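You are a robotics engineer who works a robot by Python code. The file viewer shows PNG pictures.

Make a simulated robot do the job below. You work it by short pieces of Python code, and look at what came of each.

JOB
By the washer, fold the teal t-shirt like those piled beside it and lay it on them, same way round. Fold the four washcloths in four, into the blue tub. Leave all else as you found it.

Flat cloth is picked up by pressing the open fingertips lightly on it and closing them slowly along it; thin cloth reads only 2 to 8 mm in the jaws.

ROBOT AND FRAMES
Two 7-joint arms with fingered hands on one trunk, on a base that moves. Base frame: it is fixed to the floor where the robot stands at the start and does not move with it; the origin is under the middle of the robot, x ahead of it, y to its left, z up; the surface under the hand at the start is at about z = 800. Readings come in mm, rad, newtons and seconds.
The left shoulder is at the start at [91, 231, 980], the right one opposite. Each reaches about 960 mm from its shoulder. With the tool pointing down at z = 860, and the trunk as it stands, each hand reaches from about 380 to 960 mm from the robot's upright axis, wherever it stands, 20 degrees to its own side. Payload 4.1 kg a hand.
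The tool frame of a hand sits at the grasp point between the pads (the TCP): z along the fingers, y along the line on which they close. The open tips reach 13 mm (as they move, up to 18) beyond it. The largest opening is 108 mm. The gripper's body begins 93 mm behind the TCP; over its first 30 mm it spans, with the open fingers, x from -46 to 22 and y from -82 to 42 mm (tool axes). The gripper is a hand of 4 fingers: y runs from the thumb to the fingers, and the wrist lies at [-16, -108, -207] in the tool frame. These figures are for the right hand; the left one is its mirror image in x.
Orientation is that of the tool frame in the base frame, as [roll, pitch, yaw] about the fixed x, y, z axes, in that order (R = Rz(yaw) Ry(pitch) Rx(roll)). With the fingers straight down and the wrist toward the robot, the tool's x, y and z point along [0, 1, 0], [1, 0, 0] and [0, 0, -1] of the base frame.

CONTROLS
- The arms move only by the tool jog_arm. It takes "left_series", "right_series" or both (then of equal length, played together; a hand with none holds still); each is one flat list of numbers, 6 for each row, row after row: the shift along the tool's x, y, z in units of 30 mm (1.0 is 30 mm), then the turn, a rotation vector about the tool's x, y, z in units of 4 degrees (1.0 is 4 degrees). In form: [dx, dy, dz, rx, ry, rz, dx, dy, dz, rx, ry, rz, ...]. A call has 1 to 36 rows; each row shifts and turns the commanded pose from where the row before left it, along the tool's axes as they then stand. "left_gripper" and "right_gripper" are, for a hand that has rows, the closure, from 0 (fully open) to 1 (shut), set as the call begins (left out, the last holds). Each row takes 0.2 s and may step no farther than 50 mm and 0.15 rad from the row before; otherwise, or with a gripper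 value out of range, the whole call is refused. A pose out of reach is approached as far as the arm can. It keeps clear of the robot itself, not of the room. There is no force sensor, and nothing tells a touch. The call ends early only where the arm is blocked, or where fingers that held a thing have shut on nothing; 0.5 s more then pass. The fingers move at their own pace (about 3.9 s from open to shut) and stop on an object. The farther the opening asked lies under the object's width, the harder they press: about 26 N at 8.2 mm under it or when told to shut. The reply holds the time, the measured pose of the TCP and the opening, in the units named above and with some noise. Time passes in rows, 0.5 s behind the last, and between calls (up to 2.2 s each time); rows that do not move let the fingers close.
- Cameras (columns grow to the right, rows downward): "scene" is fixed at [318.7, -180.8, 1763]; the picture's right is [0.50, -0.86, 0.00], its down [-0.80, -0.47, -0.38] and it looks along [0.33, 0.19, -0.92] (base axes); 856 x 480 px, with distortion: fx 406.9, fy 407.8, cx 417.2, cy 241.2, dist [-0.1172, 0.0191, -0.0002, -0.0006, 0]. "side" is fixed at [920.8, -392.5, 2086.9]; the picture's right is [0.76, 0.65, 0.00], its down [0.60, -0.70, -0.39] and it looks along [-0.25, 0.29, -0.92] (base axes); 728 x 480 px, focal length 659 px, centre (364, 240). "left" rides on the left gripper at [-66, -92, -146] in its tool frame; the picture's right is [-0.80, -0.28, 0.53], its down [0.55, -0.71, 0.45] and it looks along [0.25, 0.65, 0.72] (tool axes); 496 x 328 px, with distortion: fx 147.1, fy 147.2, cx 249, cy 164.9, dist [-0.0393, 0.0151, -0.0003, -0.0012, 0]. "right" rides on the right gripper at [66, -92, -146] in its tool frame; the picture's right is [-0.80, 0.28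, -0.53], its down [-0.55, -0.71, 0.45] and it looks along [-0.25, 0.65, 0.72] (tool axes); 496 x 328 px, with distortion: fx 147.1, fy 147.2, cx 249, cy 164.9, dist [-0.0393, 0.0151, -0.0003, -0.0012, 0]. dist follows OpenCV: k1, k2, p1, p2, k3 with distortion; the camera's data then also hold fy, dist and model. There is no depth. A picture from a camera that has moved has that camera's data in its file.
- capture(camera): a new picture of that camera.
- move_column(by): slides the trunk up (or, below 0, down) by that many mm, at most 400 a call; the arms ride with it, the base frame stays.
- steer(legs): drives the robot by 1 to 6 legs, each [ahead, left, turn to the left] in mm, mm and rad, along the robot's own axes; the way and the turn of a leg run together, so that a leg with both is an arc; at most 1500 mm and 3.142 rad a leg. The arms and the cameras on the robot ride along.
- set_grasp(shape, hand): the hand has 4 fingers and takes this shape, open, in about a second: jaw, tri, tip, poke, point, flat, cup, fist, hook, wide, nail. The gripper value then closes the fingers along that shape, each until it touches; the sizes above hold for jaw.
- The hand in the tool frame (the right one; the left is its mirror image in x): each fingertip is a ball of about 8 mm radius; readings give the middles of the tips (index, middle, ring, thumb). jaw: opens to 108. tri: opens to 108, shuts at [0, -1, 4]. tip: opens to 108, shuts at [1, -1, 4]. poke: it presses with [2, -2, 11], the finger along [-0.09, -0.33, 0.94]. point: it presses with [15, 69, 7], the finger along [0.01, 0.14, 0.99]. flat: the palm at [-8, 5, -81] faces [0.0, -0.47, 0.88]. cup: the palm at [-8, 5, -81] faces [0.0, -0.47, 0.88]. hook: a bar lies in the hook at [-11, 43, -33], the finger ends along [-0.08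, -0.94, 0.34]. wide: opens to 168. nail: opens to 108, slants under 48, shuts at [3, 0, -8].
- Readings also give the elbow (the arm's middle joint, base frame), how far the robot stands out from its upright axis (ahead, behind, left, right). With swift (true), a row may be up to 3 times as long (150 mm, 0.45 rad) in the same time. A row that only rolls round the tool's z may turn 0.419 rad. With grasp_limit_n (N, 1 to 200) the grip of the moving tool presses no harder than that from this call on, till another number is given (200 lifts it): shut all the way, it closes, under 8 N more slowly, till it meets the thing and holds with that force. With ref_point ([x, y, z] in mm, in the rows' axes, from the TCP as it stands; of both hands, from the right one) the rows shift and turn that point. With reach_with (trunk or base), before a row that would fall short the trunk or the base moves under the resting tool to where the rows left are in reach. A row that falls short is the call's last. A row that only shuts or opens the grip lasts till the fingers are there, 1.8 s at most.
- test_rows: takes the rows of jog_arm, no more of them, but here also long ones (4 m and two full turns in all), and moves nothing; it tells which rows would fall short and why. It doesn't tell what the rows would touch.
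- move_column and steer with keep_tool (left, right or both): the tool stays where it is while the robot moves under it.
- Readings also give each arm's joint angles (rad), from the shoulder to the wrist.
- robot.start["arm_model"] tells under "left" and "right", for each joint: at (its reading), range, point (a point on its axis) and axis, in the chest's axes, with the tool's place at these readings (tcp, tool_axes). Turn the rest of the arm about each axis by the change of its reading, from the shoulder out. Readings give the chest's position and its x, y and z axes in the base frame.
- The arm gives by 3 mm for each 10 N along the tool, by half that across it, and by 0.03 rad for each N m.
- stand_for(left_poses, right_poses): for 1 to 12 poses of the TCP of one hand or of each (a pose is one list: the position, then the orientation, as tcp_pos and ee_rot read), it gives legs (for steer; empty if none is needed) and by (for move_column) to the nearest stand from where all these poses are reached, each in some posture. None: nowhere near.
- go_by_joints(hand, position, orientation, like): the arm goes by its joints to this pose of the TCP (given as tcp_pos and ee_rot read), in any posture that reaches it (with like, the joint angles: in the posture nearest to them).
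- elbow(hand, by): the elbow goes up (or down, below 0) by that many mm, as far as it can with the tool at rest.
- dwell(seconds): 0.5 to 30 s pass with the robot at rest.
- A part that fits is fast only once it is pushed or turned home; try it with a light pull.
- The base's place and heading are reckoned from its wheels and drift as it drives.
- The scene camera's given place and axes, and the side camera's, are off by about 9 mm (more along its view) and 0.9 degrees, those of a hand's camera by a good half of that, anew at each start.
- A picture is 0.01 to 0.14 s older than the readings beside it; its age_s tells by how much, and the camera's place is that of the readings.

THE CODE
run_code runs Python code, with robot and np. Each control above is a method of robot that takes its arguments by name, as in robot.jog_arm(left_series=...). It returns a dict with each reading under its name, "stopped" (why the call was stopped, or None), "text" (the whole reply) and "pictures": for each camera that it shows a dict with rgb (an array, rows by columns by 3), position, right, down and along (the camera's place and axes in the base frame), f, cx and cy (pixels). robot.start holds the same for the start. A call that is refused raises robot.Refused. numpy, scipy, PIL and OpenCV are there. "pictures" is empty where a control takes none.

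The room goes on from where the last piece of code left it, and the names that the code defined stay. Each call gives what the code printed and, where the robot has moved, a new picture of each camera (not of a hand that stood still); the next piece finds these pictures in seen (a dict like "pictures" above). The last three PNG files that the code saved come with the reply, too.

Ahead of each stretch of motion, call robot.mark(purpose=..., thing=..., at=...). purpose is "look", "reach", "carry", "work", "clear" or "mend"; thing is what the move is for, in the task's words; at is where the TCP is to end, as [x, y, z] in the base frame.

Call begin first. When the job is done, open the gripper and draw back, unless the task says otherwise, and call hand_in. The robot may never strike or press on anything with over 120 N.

Request:
begin()

```text
The code runs in /workdir/runs/start0.
time: 0.0
left_tcp_pos: [657.1, 153.1, 1132.4]
left_ee_rot: [-3.14, 0.0, 1.573]
left_opening: 107.8
left_shape: jaw
left_fingertips: [[-8.6, 61.2, 3.6], [9.7, 63.0, 4.0], [27.9, 62.3, 0.3], [7.6, -60.5, 1.7]]
left_joint angles: [1.906, 0.995, -1.031, 1.653, 1.487, -1.721, 1.072]
left_elbow: [379.0, 410.0, 1159.0]
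right_tcp_pos: [552.1, -284.4, 1142.0]
right_ee_rot: [-3.141, -0.002, 1.571]
right_opening: 107.8
right_shape: jaw
right_fingertips: [[8.7, 61.2, 4.2], [-10.3, 61.4, 4.4], [-28.1, 62.0, 0.1], [-7.3, -60.1, 1.6]]
right_joint angles: [1.958, 1.391, -1.077, 1.531, -1.492, 1.709, -2.525]
right_elbow: [271.0, -516.0, 1164.0]
trunk travel left (down, up): [-459.0, 481.0]
robot x, y, heading: [-0.7, 3.3, 0.002]
stands out: [740.0, 290.0, 480.0, 590.0]
chest position: [3.8, -0.6, 952.1]
chest axes: [[1.0, 0.0, -0.004], [0.0, 1.0, 0.0007], [0.004, -0.0007, 1.0]]
at 0 s; pictures: scene, right, left, side
```

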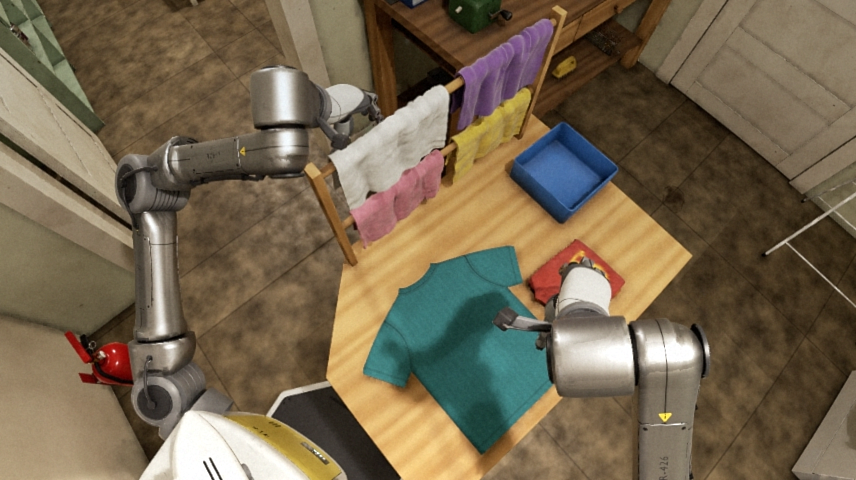

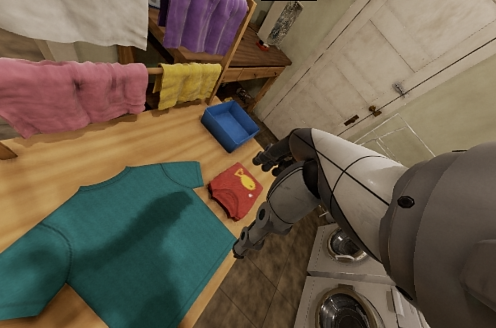

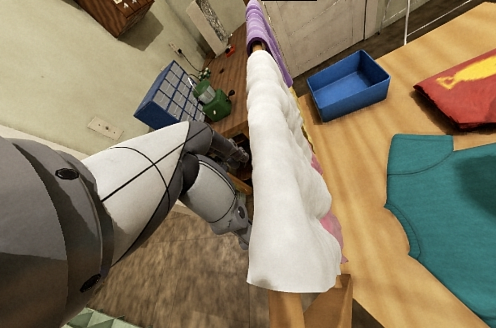

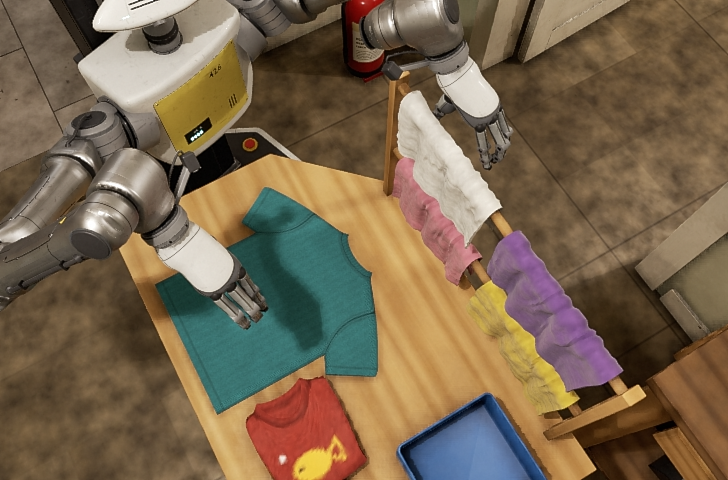

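```python
import numpy as np, cv2, os
from PIL import Image
print(robot.start.keys())
for k,v in robot.start['pictures'].items():
    print(k,{a:(b if a!='rgb' else b.shape) for a,b in v.items()})
print(robot.start['arm_model'])
def save(img,name,scale=1,crop=None):
    im=img
    if crop: im=im[crop[1]:crop[3],crop[0]:crop[2]]
    if scale!=1: im=cv2.resize(im,None,fx=scale,fy=scale,interpolation=cv2.INTER_CUBIC)
    Image.fromarray(im).save(name)
P=robot.start['pictures']
save(P['scene']['rgb'],'a.png',3,(290,0,720,480))
save(P['side']['rgb'],'b.png',2.5,(100,50,680,480))
save(P['right']['rgb'],'c.png',3)
```

```text
dict_keys(['stopped', 'text', 'time', 'left_tcp_pos', 'left_ee_rot', 'left_opening', 'left_shape', 'left_fingertips', 'left_joint angles', 'left_elbow', 'right_tcp_pos', 'right_ee_rot', 'right_opening', 'right_shape', 'right_fingertips', 'right_joint angles', 'right_elbow', 'trunk travel left (down, up)', 'robot x, y, heading', 'stands out', 'chest position', 'chest axes', 'pictures', 'arm_model'])
scene {'position': array([ 318.7, -180.8, 1763. ]), 'right': array([ 0.5041, -0.8637,  0.    ]), 'down': array([-0.7981, -0.4658, -0.3822]), 'along': array([ 0.3301,  0.1926, -0.9241]), 'f': 406.9, 'cx': 417.2, 'cy': 241.2, 'fy': 407.8, 'dist': array([-0.1172,  0.0191, -0.0002, -0.0006,  0.    ]), 'model': 'radial', 'age_s': 0.068, 'rgb': (480, 856, 3)}
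right {'position': array([ 460.1, -218.3, 1288.2]), 'right': array([ 0.2841, -0.7985,  0.5309]), 'down': array([-0.7062, -0.5488, -0.4474]), 'along': array([ 0.6486, -0.2478, -0.7197]), 'f': 147.1, 'cx': 249.0, 'cy': 164.9, 'fy': 147.2, 'dist': array([-0.0393,  0.0151, -0.0003, -0.0012,  0.    ]), 'model': 'radial', 'age_s': 0.041, 'rgb': (328, 496, 3)}
left {'position': array([ 565.8,   87.3, 1279.3]), 'right': array([-0.2837, -0.7976, -0.5322]), 'down': array([-0.7078,  0.5487, -0.445 ]), 'along': array([ 0.647 ,  0.2505, -0.7202]), 'f': 147.1, 'cx': 249.0, 'cy': 164.9, 'fy': 147.2, 'dist': array([-0.0393,  0.0151, -0.0003, -0.0012,  0.    ]), 'model': 'radial', 'age_s': 0.028, 'rgb': (328, 496, 3)}
side {'position': array([ 920.8, -392.5, 2086.9]), 'right': array([0.7573, 0.6531, 0.    ]), 'down': array([ 0.6019, -0.698 , -0.388 ]), 'along': array([-0.2534,  0.2938, -0.9217]), 'f': 659.4, 'cx': 364.0, 'cy': 240.0, 'age_s': 0.084, 'rgb': (480, 728, 3)}
{'left': {'at': [1.90642, 0.99449, -1.03079, 1.65213, 1.48702, -1.72124, 1.07093], 'range': [[-1.15192, 2.96706], [-0.40143, 2.56563], [-2.56563, 2.56563], [0.03491, 2.51327], [-2.86234, 2.86234], [-2.00713, 2.00713], [-3.00197, 3.00197]], 'point': [[66.2, 166.3, 0.5], [86.6, 231.4, 28.1], [169.7, 293.0, 77.9], [374.7, 410.9, 208.1], [428.7, 334.0, 265.8], [538.6, 170.7, 391.9], [571.9, 170.7, 348.2]], 'axis': [[0.0012, -0.9555, -0.2949], [-0.333, -0.2784, 0.9009], [-0.7238, -0.5369, -0.4335], [0.5964, -0.1707, -0.7844], [-0.2872, 0.8671, -0.407], [-0.697, -0.4806, -0.5321], [-0.6066, -0.0005, 0.795]], 'slides': [False, False, False, False, False, False, False], 'tcp': [648.0, 154.5, 185.6], 'tool_axes': [[-0.0015, 1.0, -0.0005], [1.0, 0.0015, 0.006], [0.006, -0.0005, -1.0]]}, 'right': {'at': [1.95861, 1.39138, -1.07652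, 1.52996, -1.49156, 1.70885, -2.52602], 'range': [[-1.15192, 2.96706], [-0.40143, 2.56563], [-2.56563, 2.56563], [0.03491, 2.51327], [-2.86234, 2.86234], [-2.00713, 2.00713], [-3.00197, 3.00197]], 'point': [[66.2, -165.0, 0.7], [86.2, -229.7, 29.4], [135.1, -321.1, 79.0], [266.1, -515.3, 212.9], [337.8, -480.8, 289.2], [433.2, -299.1, 401.1], [466.6, -299.1, 357.5]], 'axis': [[-0.0012, -0.9551, 0.2962], [0.3818, -0.2742, -0.8827], [0.4253, -0.7958, 0.4311], [-0.7253, -0.0148, 0.6883], [0.5583, 0.5723, 0.6006], [-0.459, 0.8162, -0.3511], [0.6077, 0.0002, -0.7942]], 'slides': [False, False, False, False, False, False, False], 'tcp': [542.9, -282.9, 195.0], 'tool_axes': [[-0.0005, 1.0, -0.0002], [1.0, 0.0005, 0.0074], [0.0074, -0.0002, -1.0]]}}
at 0 s; pictures: a.png, b.png, c.png
```

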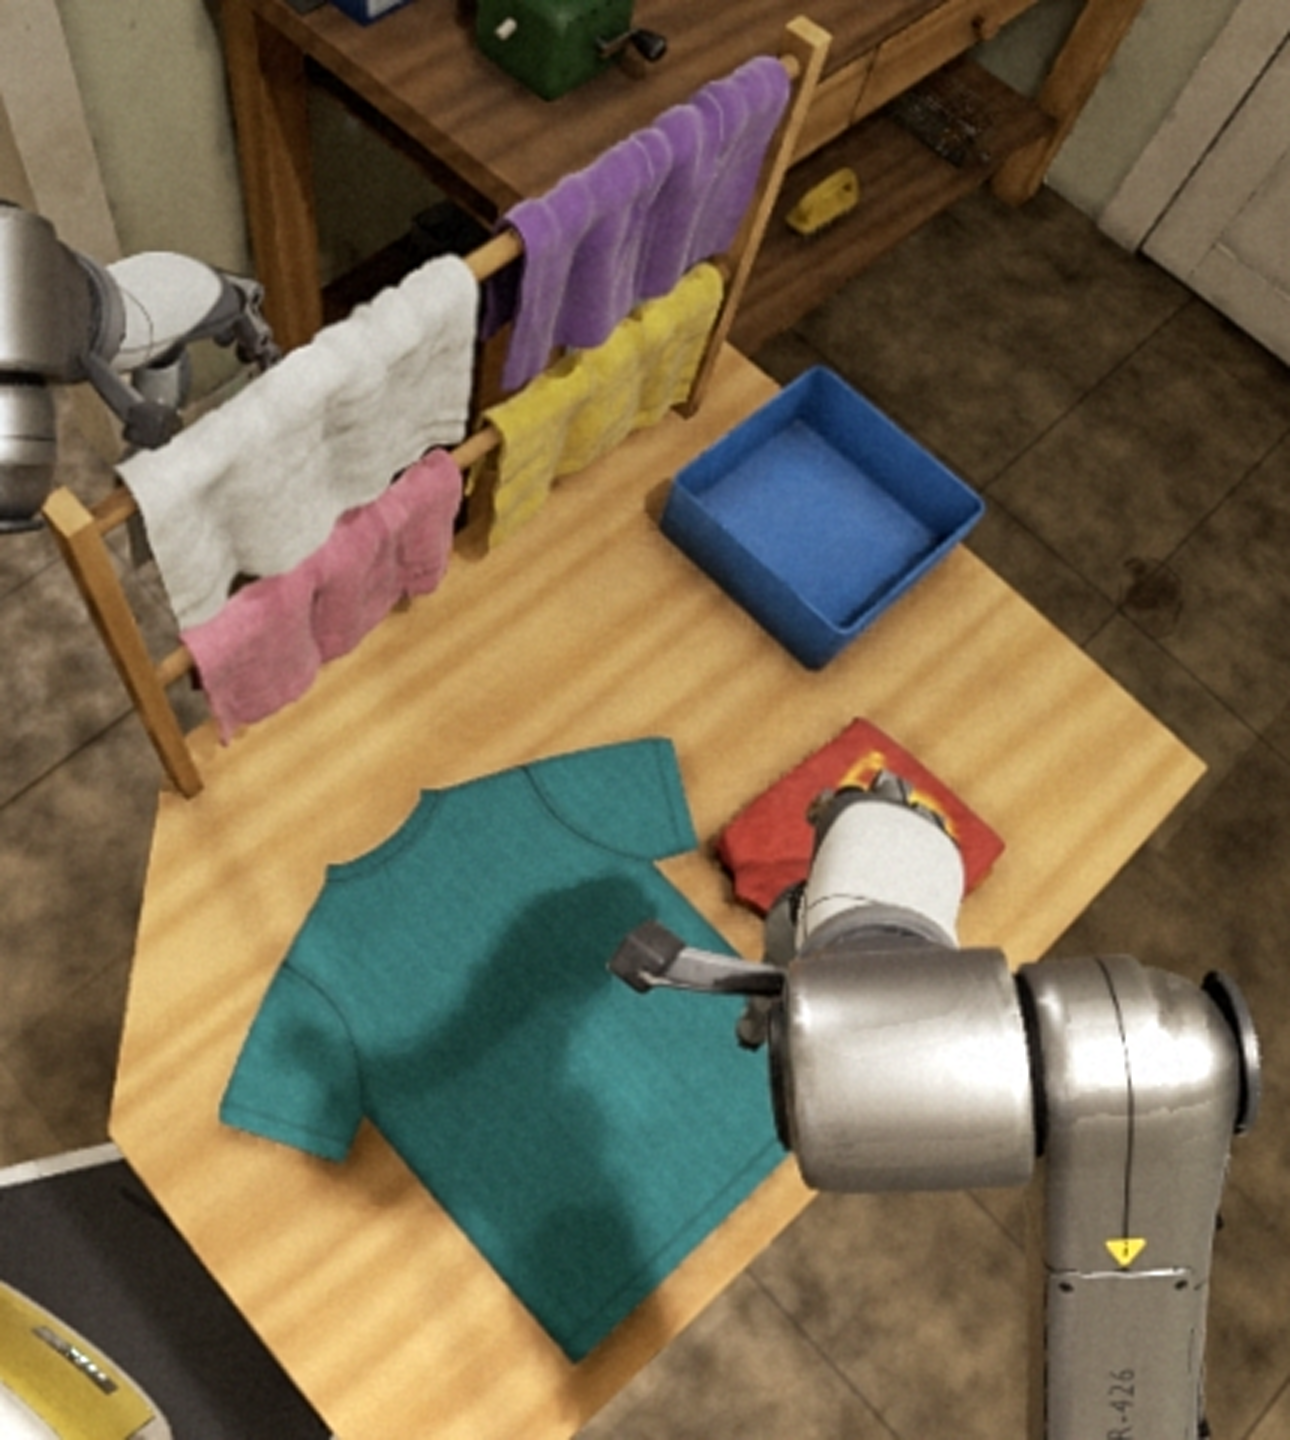

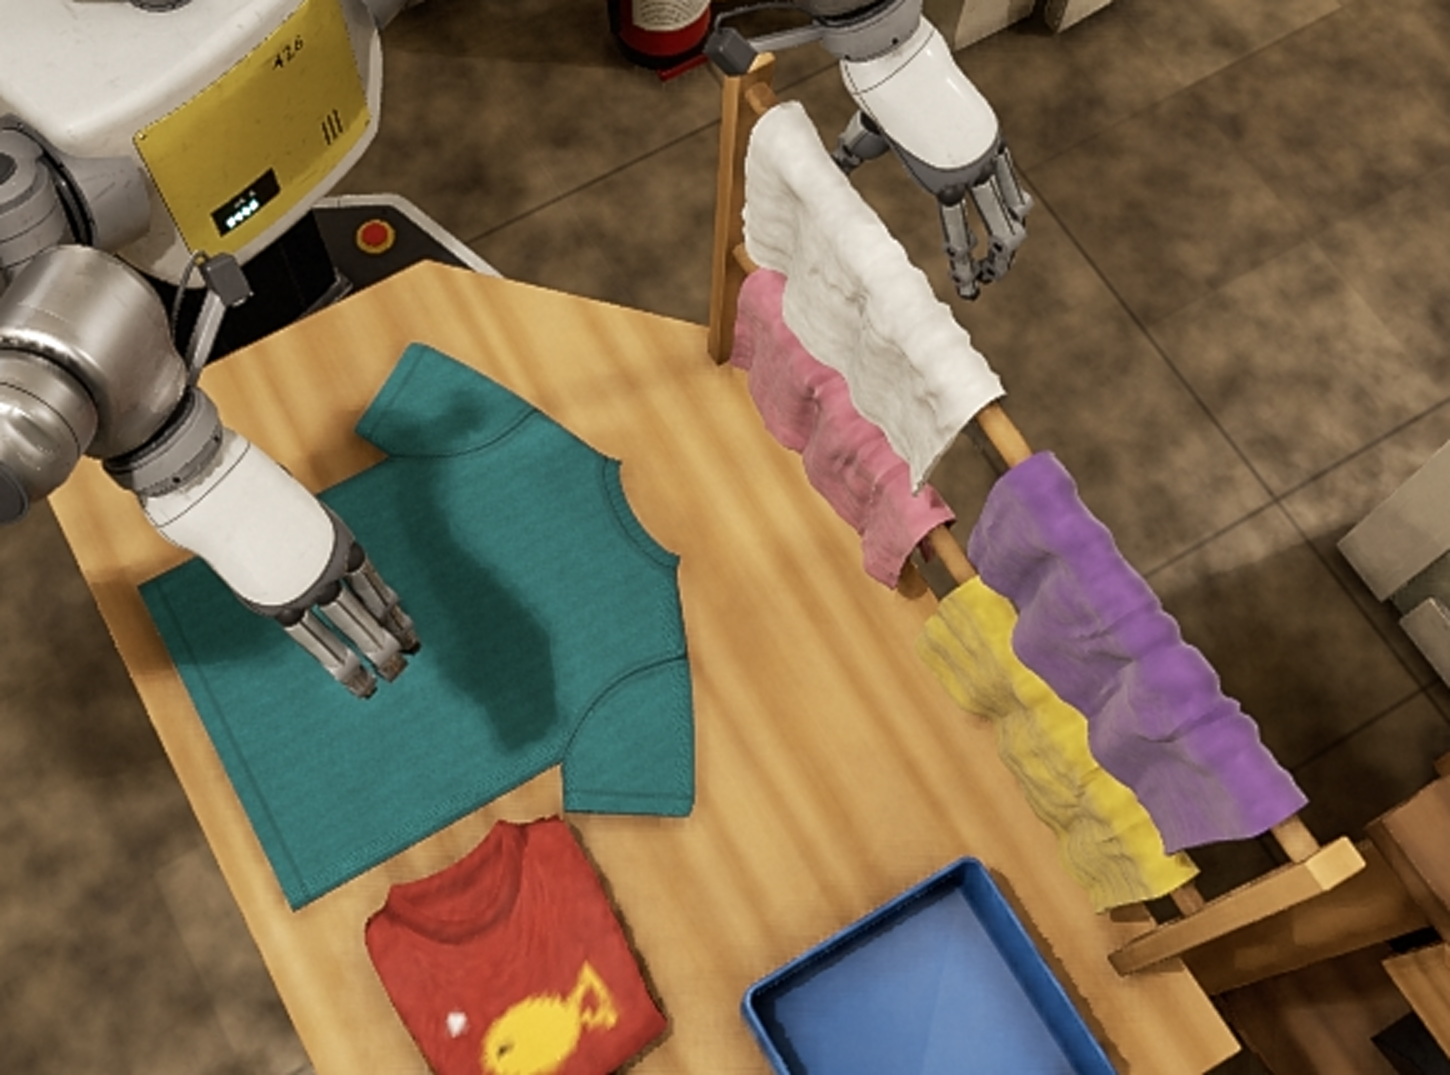

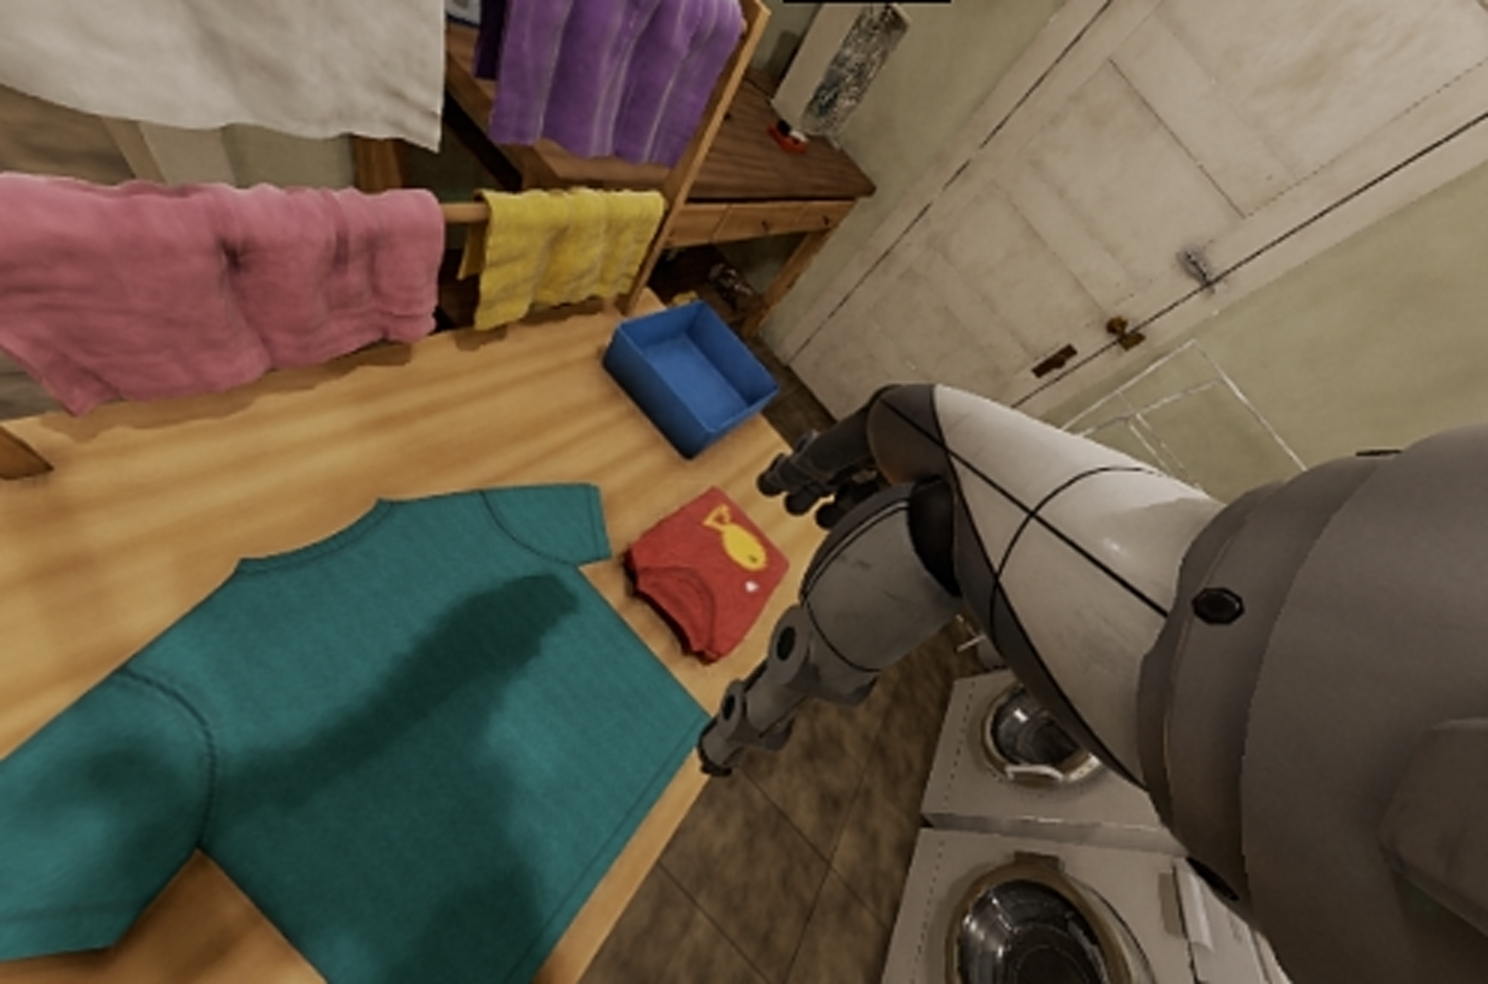

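```python
from scipy.spatial.transform import Rotation as Rot
def camK(c):
    return np.array([[c['f'],0,c['cx']],[0,c.get('fy',c['f']),c['cy']],[0,0,1.]]), np.array(c.get('dist',np.zeros(5)),float)
def camR(c):
    R=np.array([c['right'],c['down'],c['along']],float)
    u,s,vt=np.linalg.svd(R); return u@vt
def proj(c,X):
    X=np.asarray(X,float); sh=X.shape[:-1]
    p=(X.reshape(-1,3)-c['position'])@camR(c).T
    K,d=camK(c)
    z=np.where(p[:,2]>1,p[:,2],np.nan)
    x=p[:,0]/z;y=p[:,1]/z;r2=x*x+y*y
    g=1+d[0]*r2+d[1]*r2*r2+d[4]*r2**3
    xd=x*g+2*d[2]*x*y+d[3]*(r2+2*x*x); yd=y*g+d[2]*(r2+2*y*y)+2*d[3]*x*y
    return np.stack([K[0,0]*xd+K[0,2],K[1,1]*yd+K[1,2]],-1).reshape(*sh,2)
def ray(c,uv):
    K,d=camK(c)
    n=cv2.undistortPointsIter(np.array([[uv]],float),K,d,None,None,(cv2.TERM_CRITERIA_COUNT|cv2.TERM_CRITERIA_EPS,100,1e-9))[0,0]
    v=camR(c).T@np.array([n[0],n[1],1.]); return v/np.linalg.norm(v)
def onz(c,uv,z=800):
    v=ray(c,uv); t=(z-c['position'][2])/v[2]; return c['position']+t*v
def tri(obs):
    A=np.zeros((3,3));b=np.zeros(3)
    for c,uv in obs:
        v=ray(c,uv);M=np.eye(3)-np.outer(v,v);A+=M;b+=M@c['position']
    X=np.linalg.solve(A,b)
    return X,[float(np.linalg.norm((np.eye(3)-np.outer(ray(c,uv),ray(c,uv)))@(X-c['position']))) for c,uv in obs]
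def ortho(c,z=800,xr=(150,1250),yr=(-700,300),s=1.0,grid=100):
    xs=np.arange(xr[1],xr[0],-1/s); ys=np.arange(yr[1],yr[0],-1/s)
    Y,X=np.meshgrid(ys,xs)
    uv=proj(c,np.stack([X,Y,np.full_like(X,z)],-1)).astype(np.float32)
    uv=np.nan_to_num(uv,nan=-10)
    im=cv2.remap(c['rgb'],uv[...,0],uv[...,1],cv2.INTER_CUBIC)
    im=np.ascontiguousarray(im)
    if grid:
        ov=im.copy()
        for x in range(int(np.ceil(xr[0]/grid))*grid,xr[1],grid):
            r=int((xr[1]-x)*s); cv2.line(ov,(0,r),(im.shape[1],r),(255,255,255),1); cv2.putText(im,str(x),(2,r-2),0,0.45,(255,255,0),1);cv2.putText(ov,str(x),(2,r-2),0,0.45,(255,255,0),1)
        for y in range(int(np.ceil(yr[0]/grid))*grid,yr[1],grid):
            k=int((yr[1]-y)*s); cv2.line(ov,(k,0),(k,im.shape[0]),(255,255,255),1); cv2.putText(im,str(y),(k+2,12),0,0.45,(255,255,0),1);cv2.putText(ov,str(y),(k+2,12),0,0.45,(255,255,0),1)
        im=cv2.addWeighted(im,0.7,ov,0.3,0)
    return im
save(ortho(P['scene']),'a.png');save(ortho(P['side']),'b.png');save(ortho(P['right']),'c.png')
```

```text
at 0 s; pictures: a.png, b.png, c.png
```

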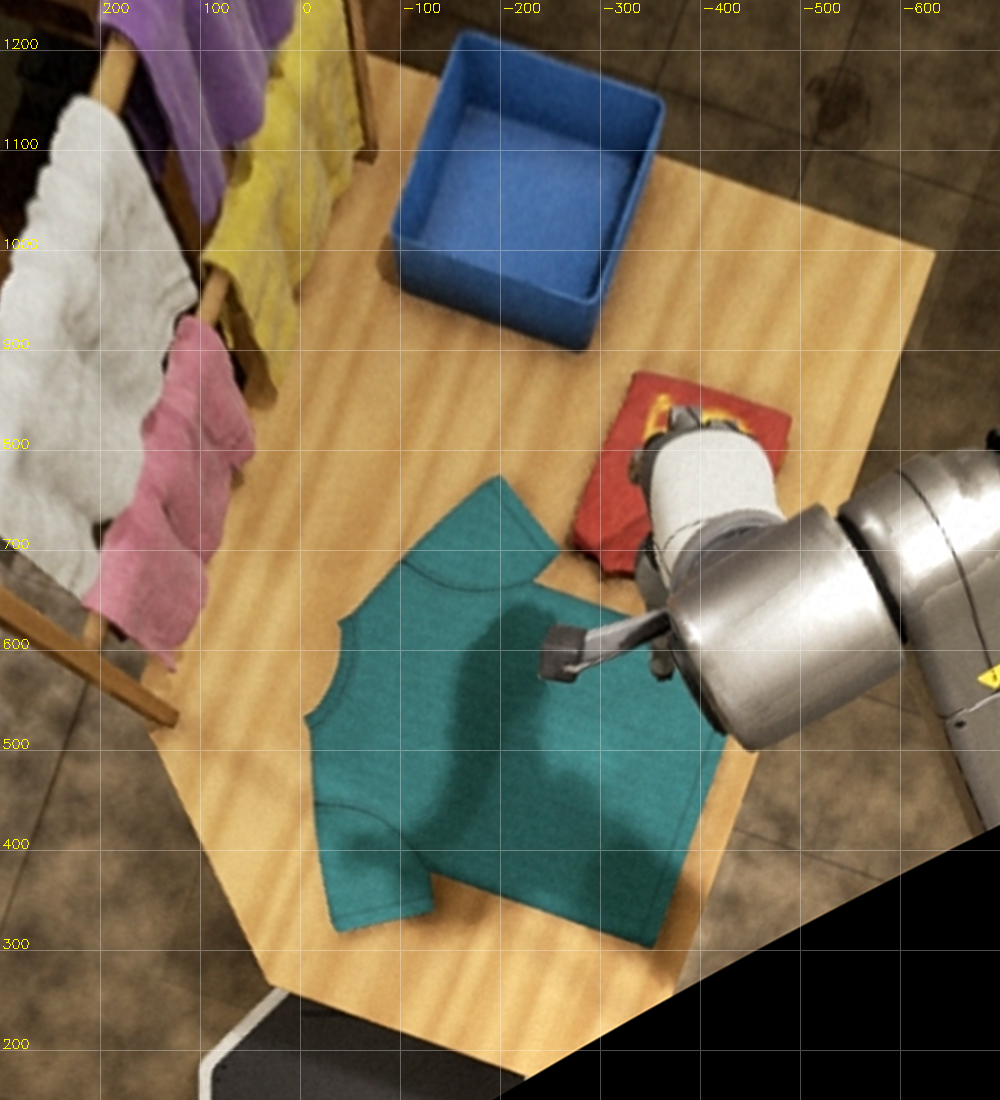

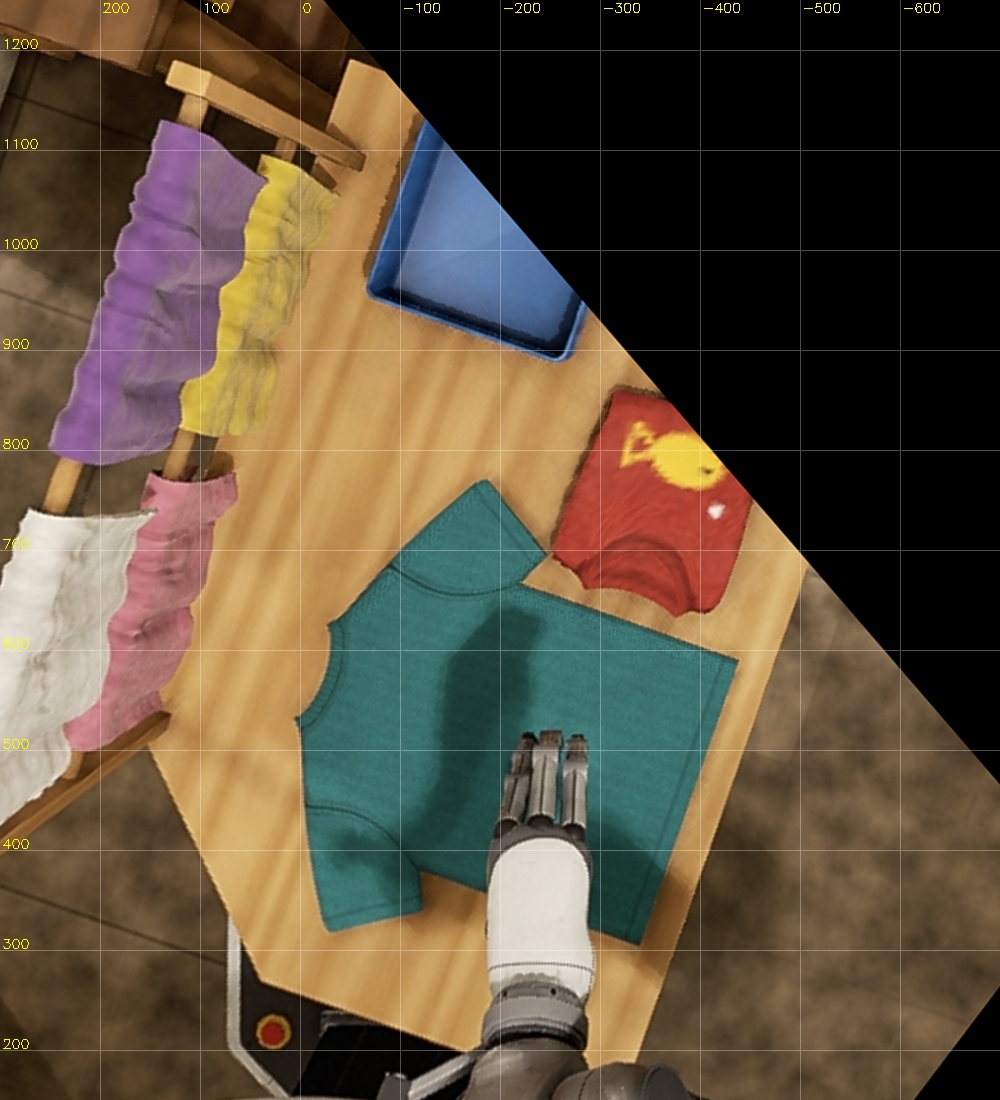

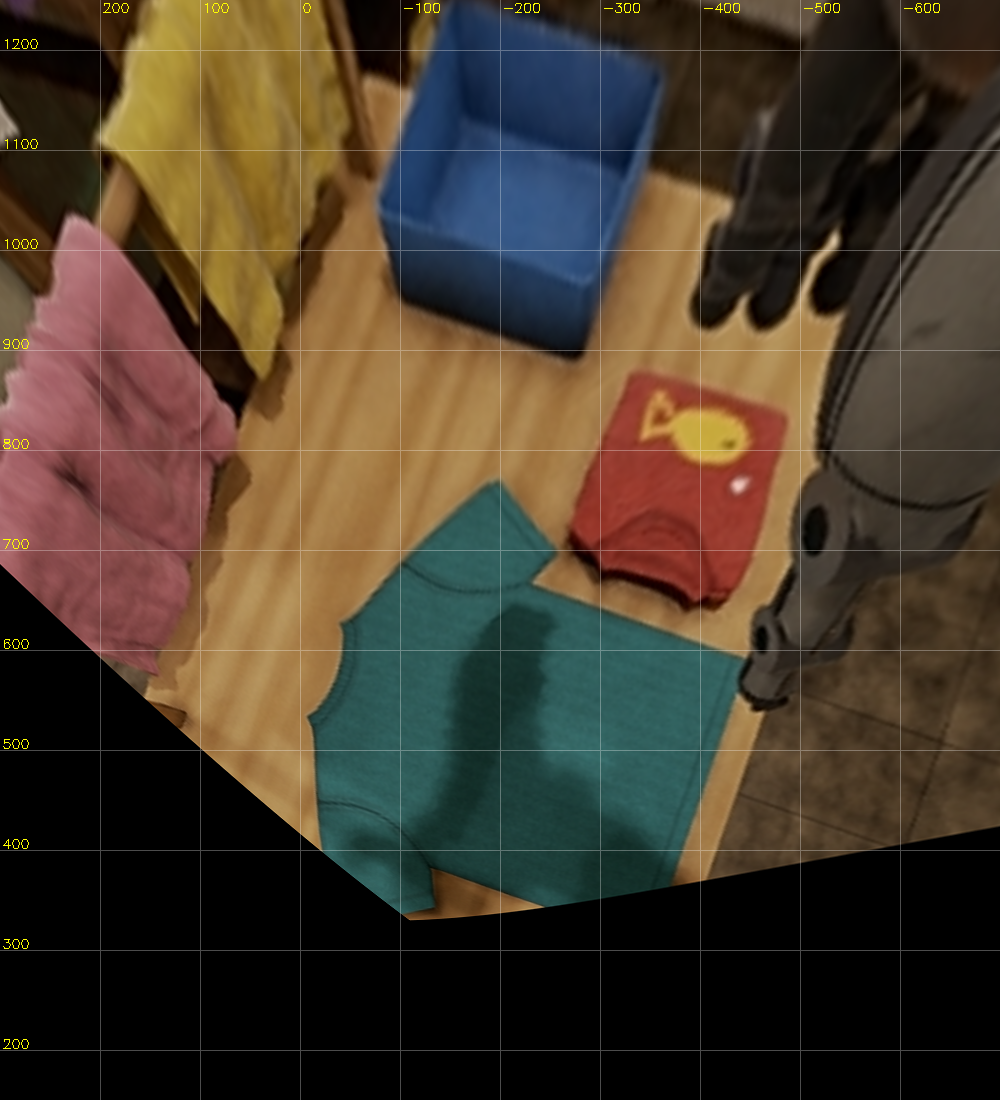

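```python
def avgcap(cam,n=6):
    cs=[robot.capture(camera=cam)['pictures'][cam] for i in range(n)]
    c=dict(cs[-1]); c['rgb']=np.mean([x['rgb'].astype(np.float32) for x in cs],0).round().astype(np.uint8); return c
S0={k:avgcap(k) for k in ['scene','side','left','right']}
def gam(im,g=0.7): return (255*(im/255.)**g).astype(np.uint8)
save(gam(S0['side']['rgb']),'a.png',8,(230,360,385,480))
save(gam(S0['right']['rgb']),'b.png',12,(190,150,280,235))
save(gam(S0['left']['rgb']),'c.png',7,(290,30,496,170))
```

```text
at 0 s; pictures: a.png, b.png, c.png
```

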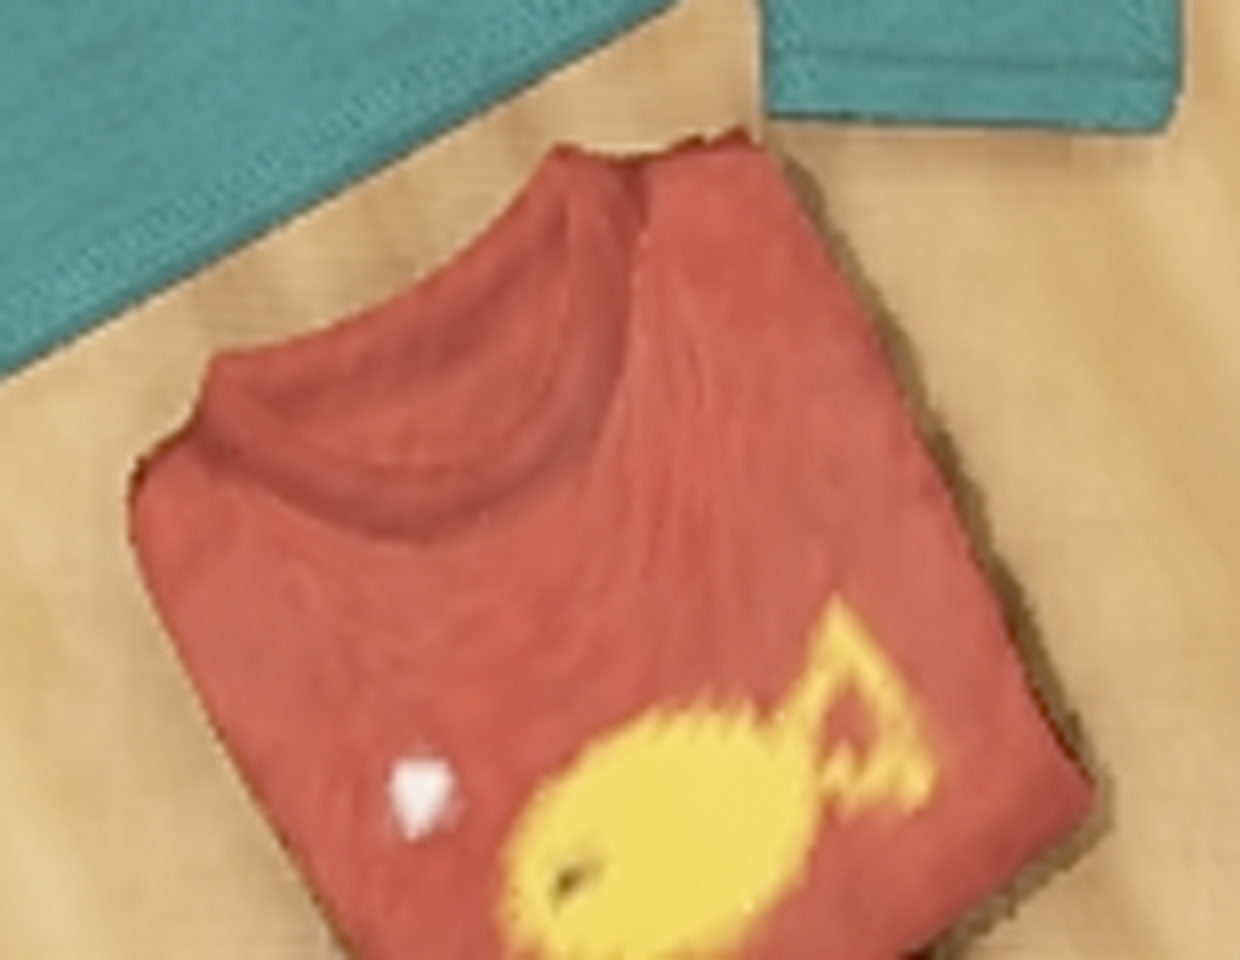

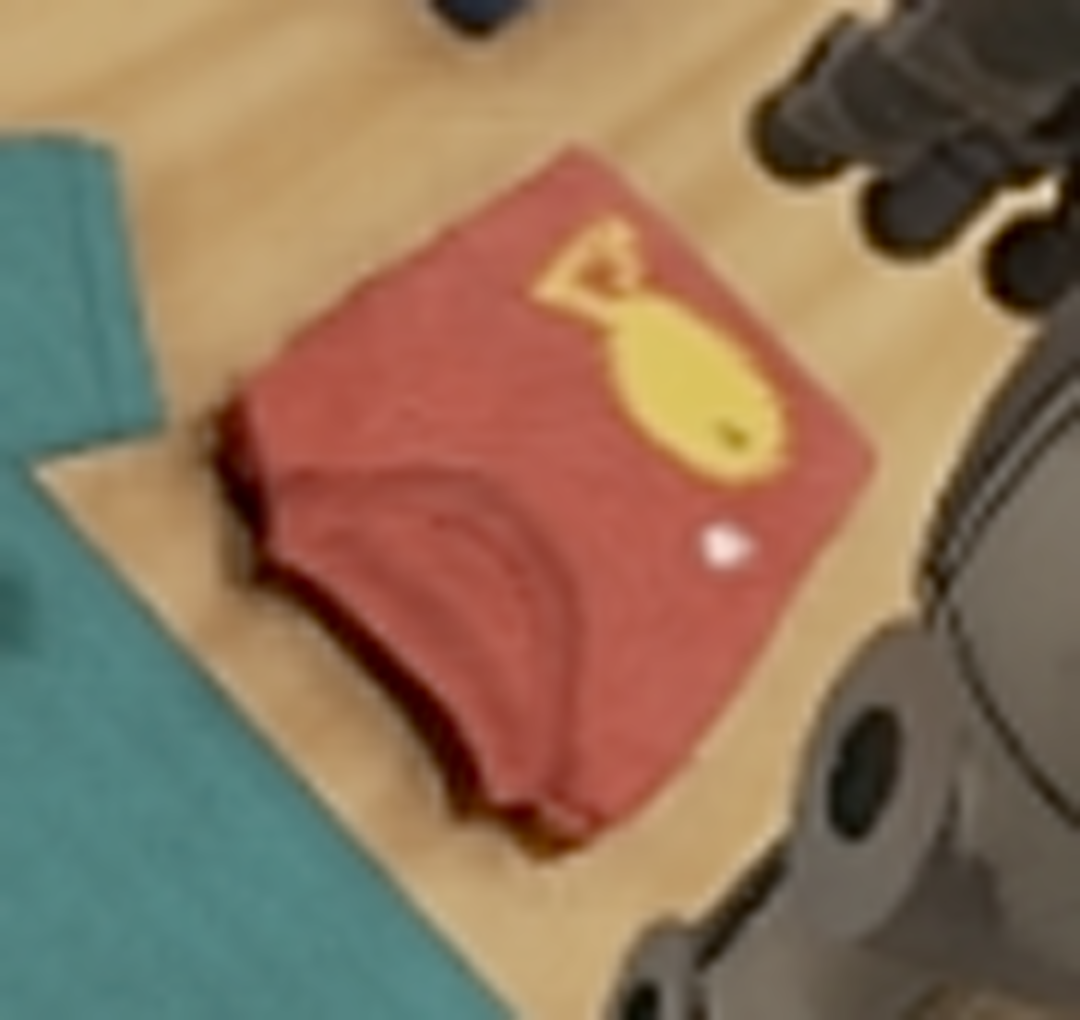

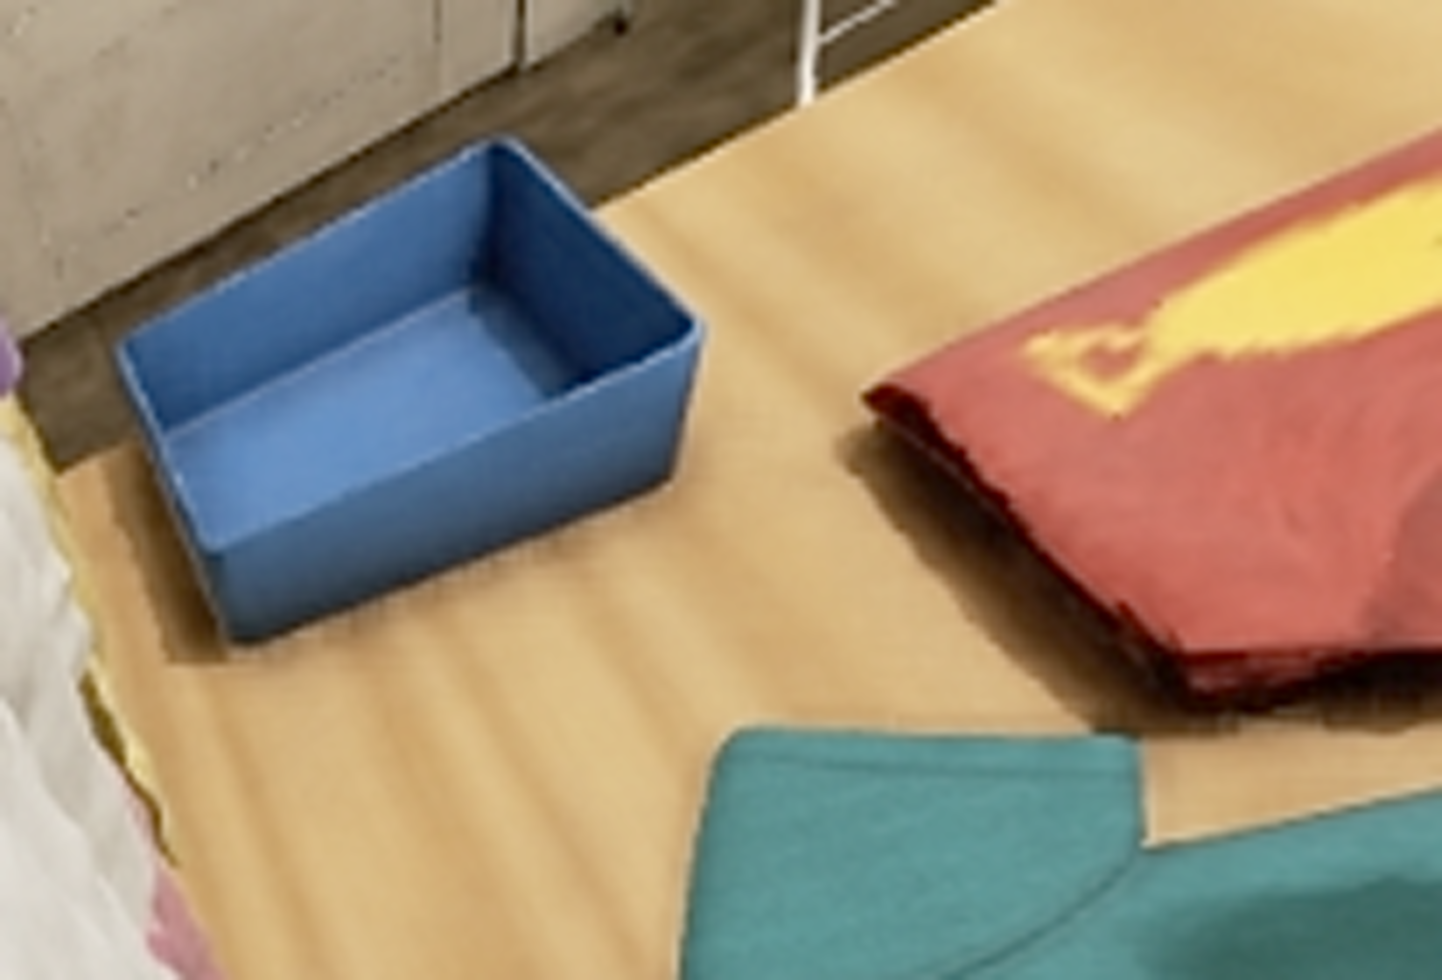

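```python
def zoom(c,crop,s,name,pts=None,g=0.8,step=10):
    im=gam(c['rgb'],g)[crop[1]:crop[3],crop[0]:crop[2]]
    im=np.ascontiguousarray(cv2.resize(im,None,fx=s,fy=s,interpolation=cv2.INTER_CUBIC))
    for x in range(-(-crop[0]//step)*step,crop[2],step):
        k=int((x-crop[0]+.5)*s); cv2.line(im,(k,0),(k,6),(255,255,0),1)
        if x%(2*step)==0: cv2.putText(im,str(x),(k-12,18),0,0.4,(255,255,0),1)
    for y in range(-(-crop[1]//step)*step,crop[3],step):
        k=int((y-crop[1]+.5)*s); cv2.line(im,(0,k),(6,k),(255,255,0),1)
        if y%(2*step)==0: cv2.putText(im,str(y),(8,k+4),0,0.4,(255,255,0),1)
    if pts is not None:
        for X in pts:
            uv=proj(c,X)
            if np.isfinite(uv).all(): cv2.circle(im,(int((uv[0]-crop[0]+.5)*s),int((uv[1]-crop[1]+.5)*s)),4,(255,0,0),1)
    Image.fromarray(im).save(name)
def RR(e): return Rot.from_euler('xyz',e).as_matrix()
def tips(st,h): return np.array(st[h+'_tcp_pos'])+np.array(st[h+'_fingertips'])@RR(st[h+'_ee_rot']).T
st=robot.start
T=np.vstack([tips(st,'left'),tips(st,'right')])
zoom(S0['side'],(200,270,300,350),10,'a.png',T)
zoom(S0['side'],(380,50,530,200),7,'b.png',T)
zoom(S0['right'],(210,130,310,270),8,'c.png',T)
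```

```text
at 0 s; pictures: a.png, b.png, c.png
```

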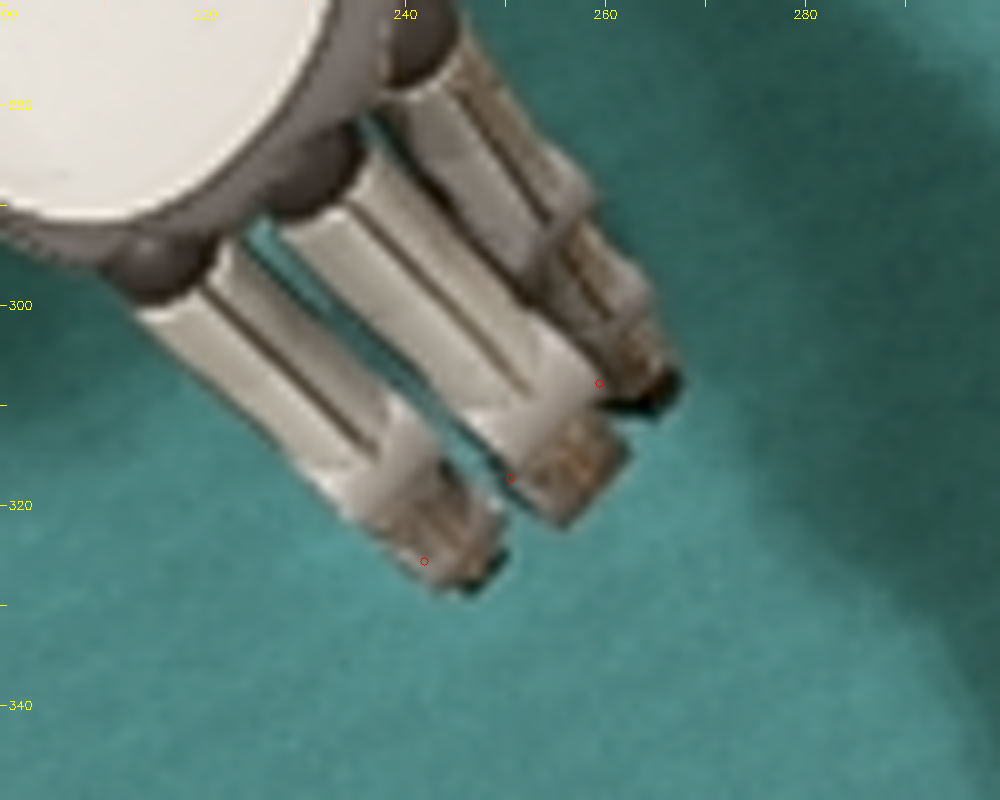

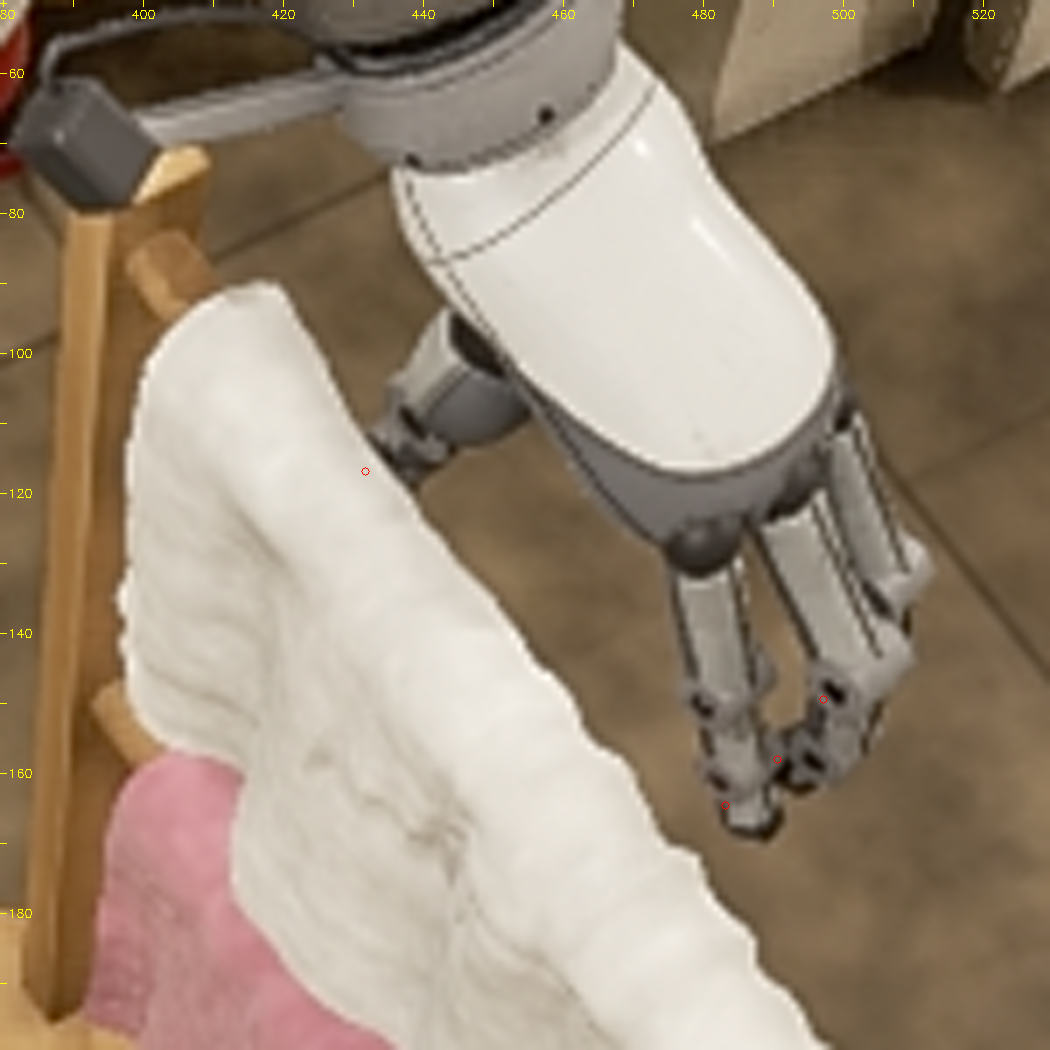

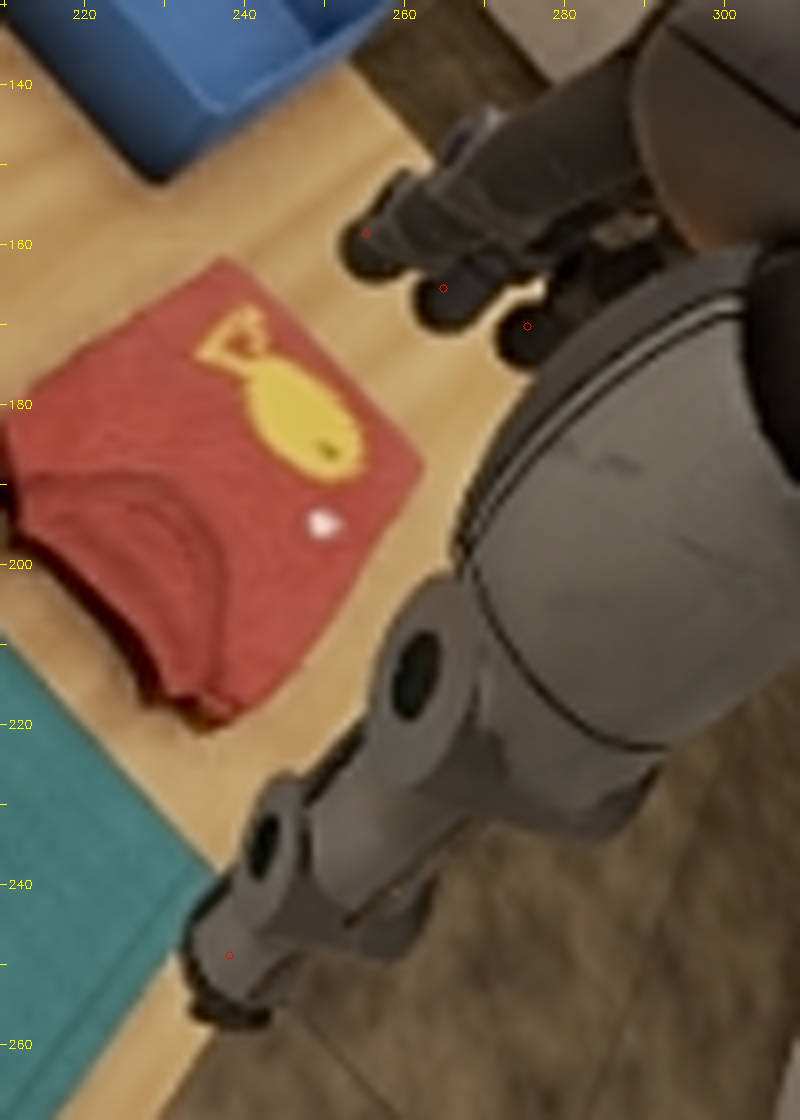

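```python
zoom(S0['left'],(180,0,496,328),4,'a.png',T)
zoom(S0['scene'],(295,0,635,280),4,'b.png',T)
zoom(S0['side'],(370,50,680,480),3,'c.png',T)
```

```text
at 0 s; pictures: a.png, b.png, c.png
```

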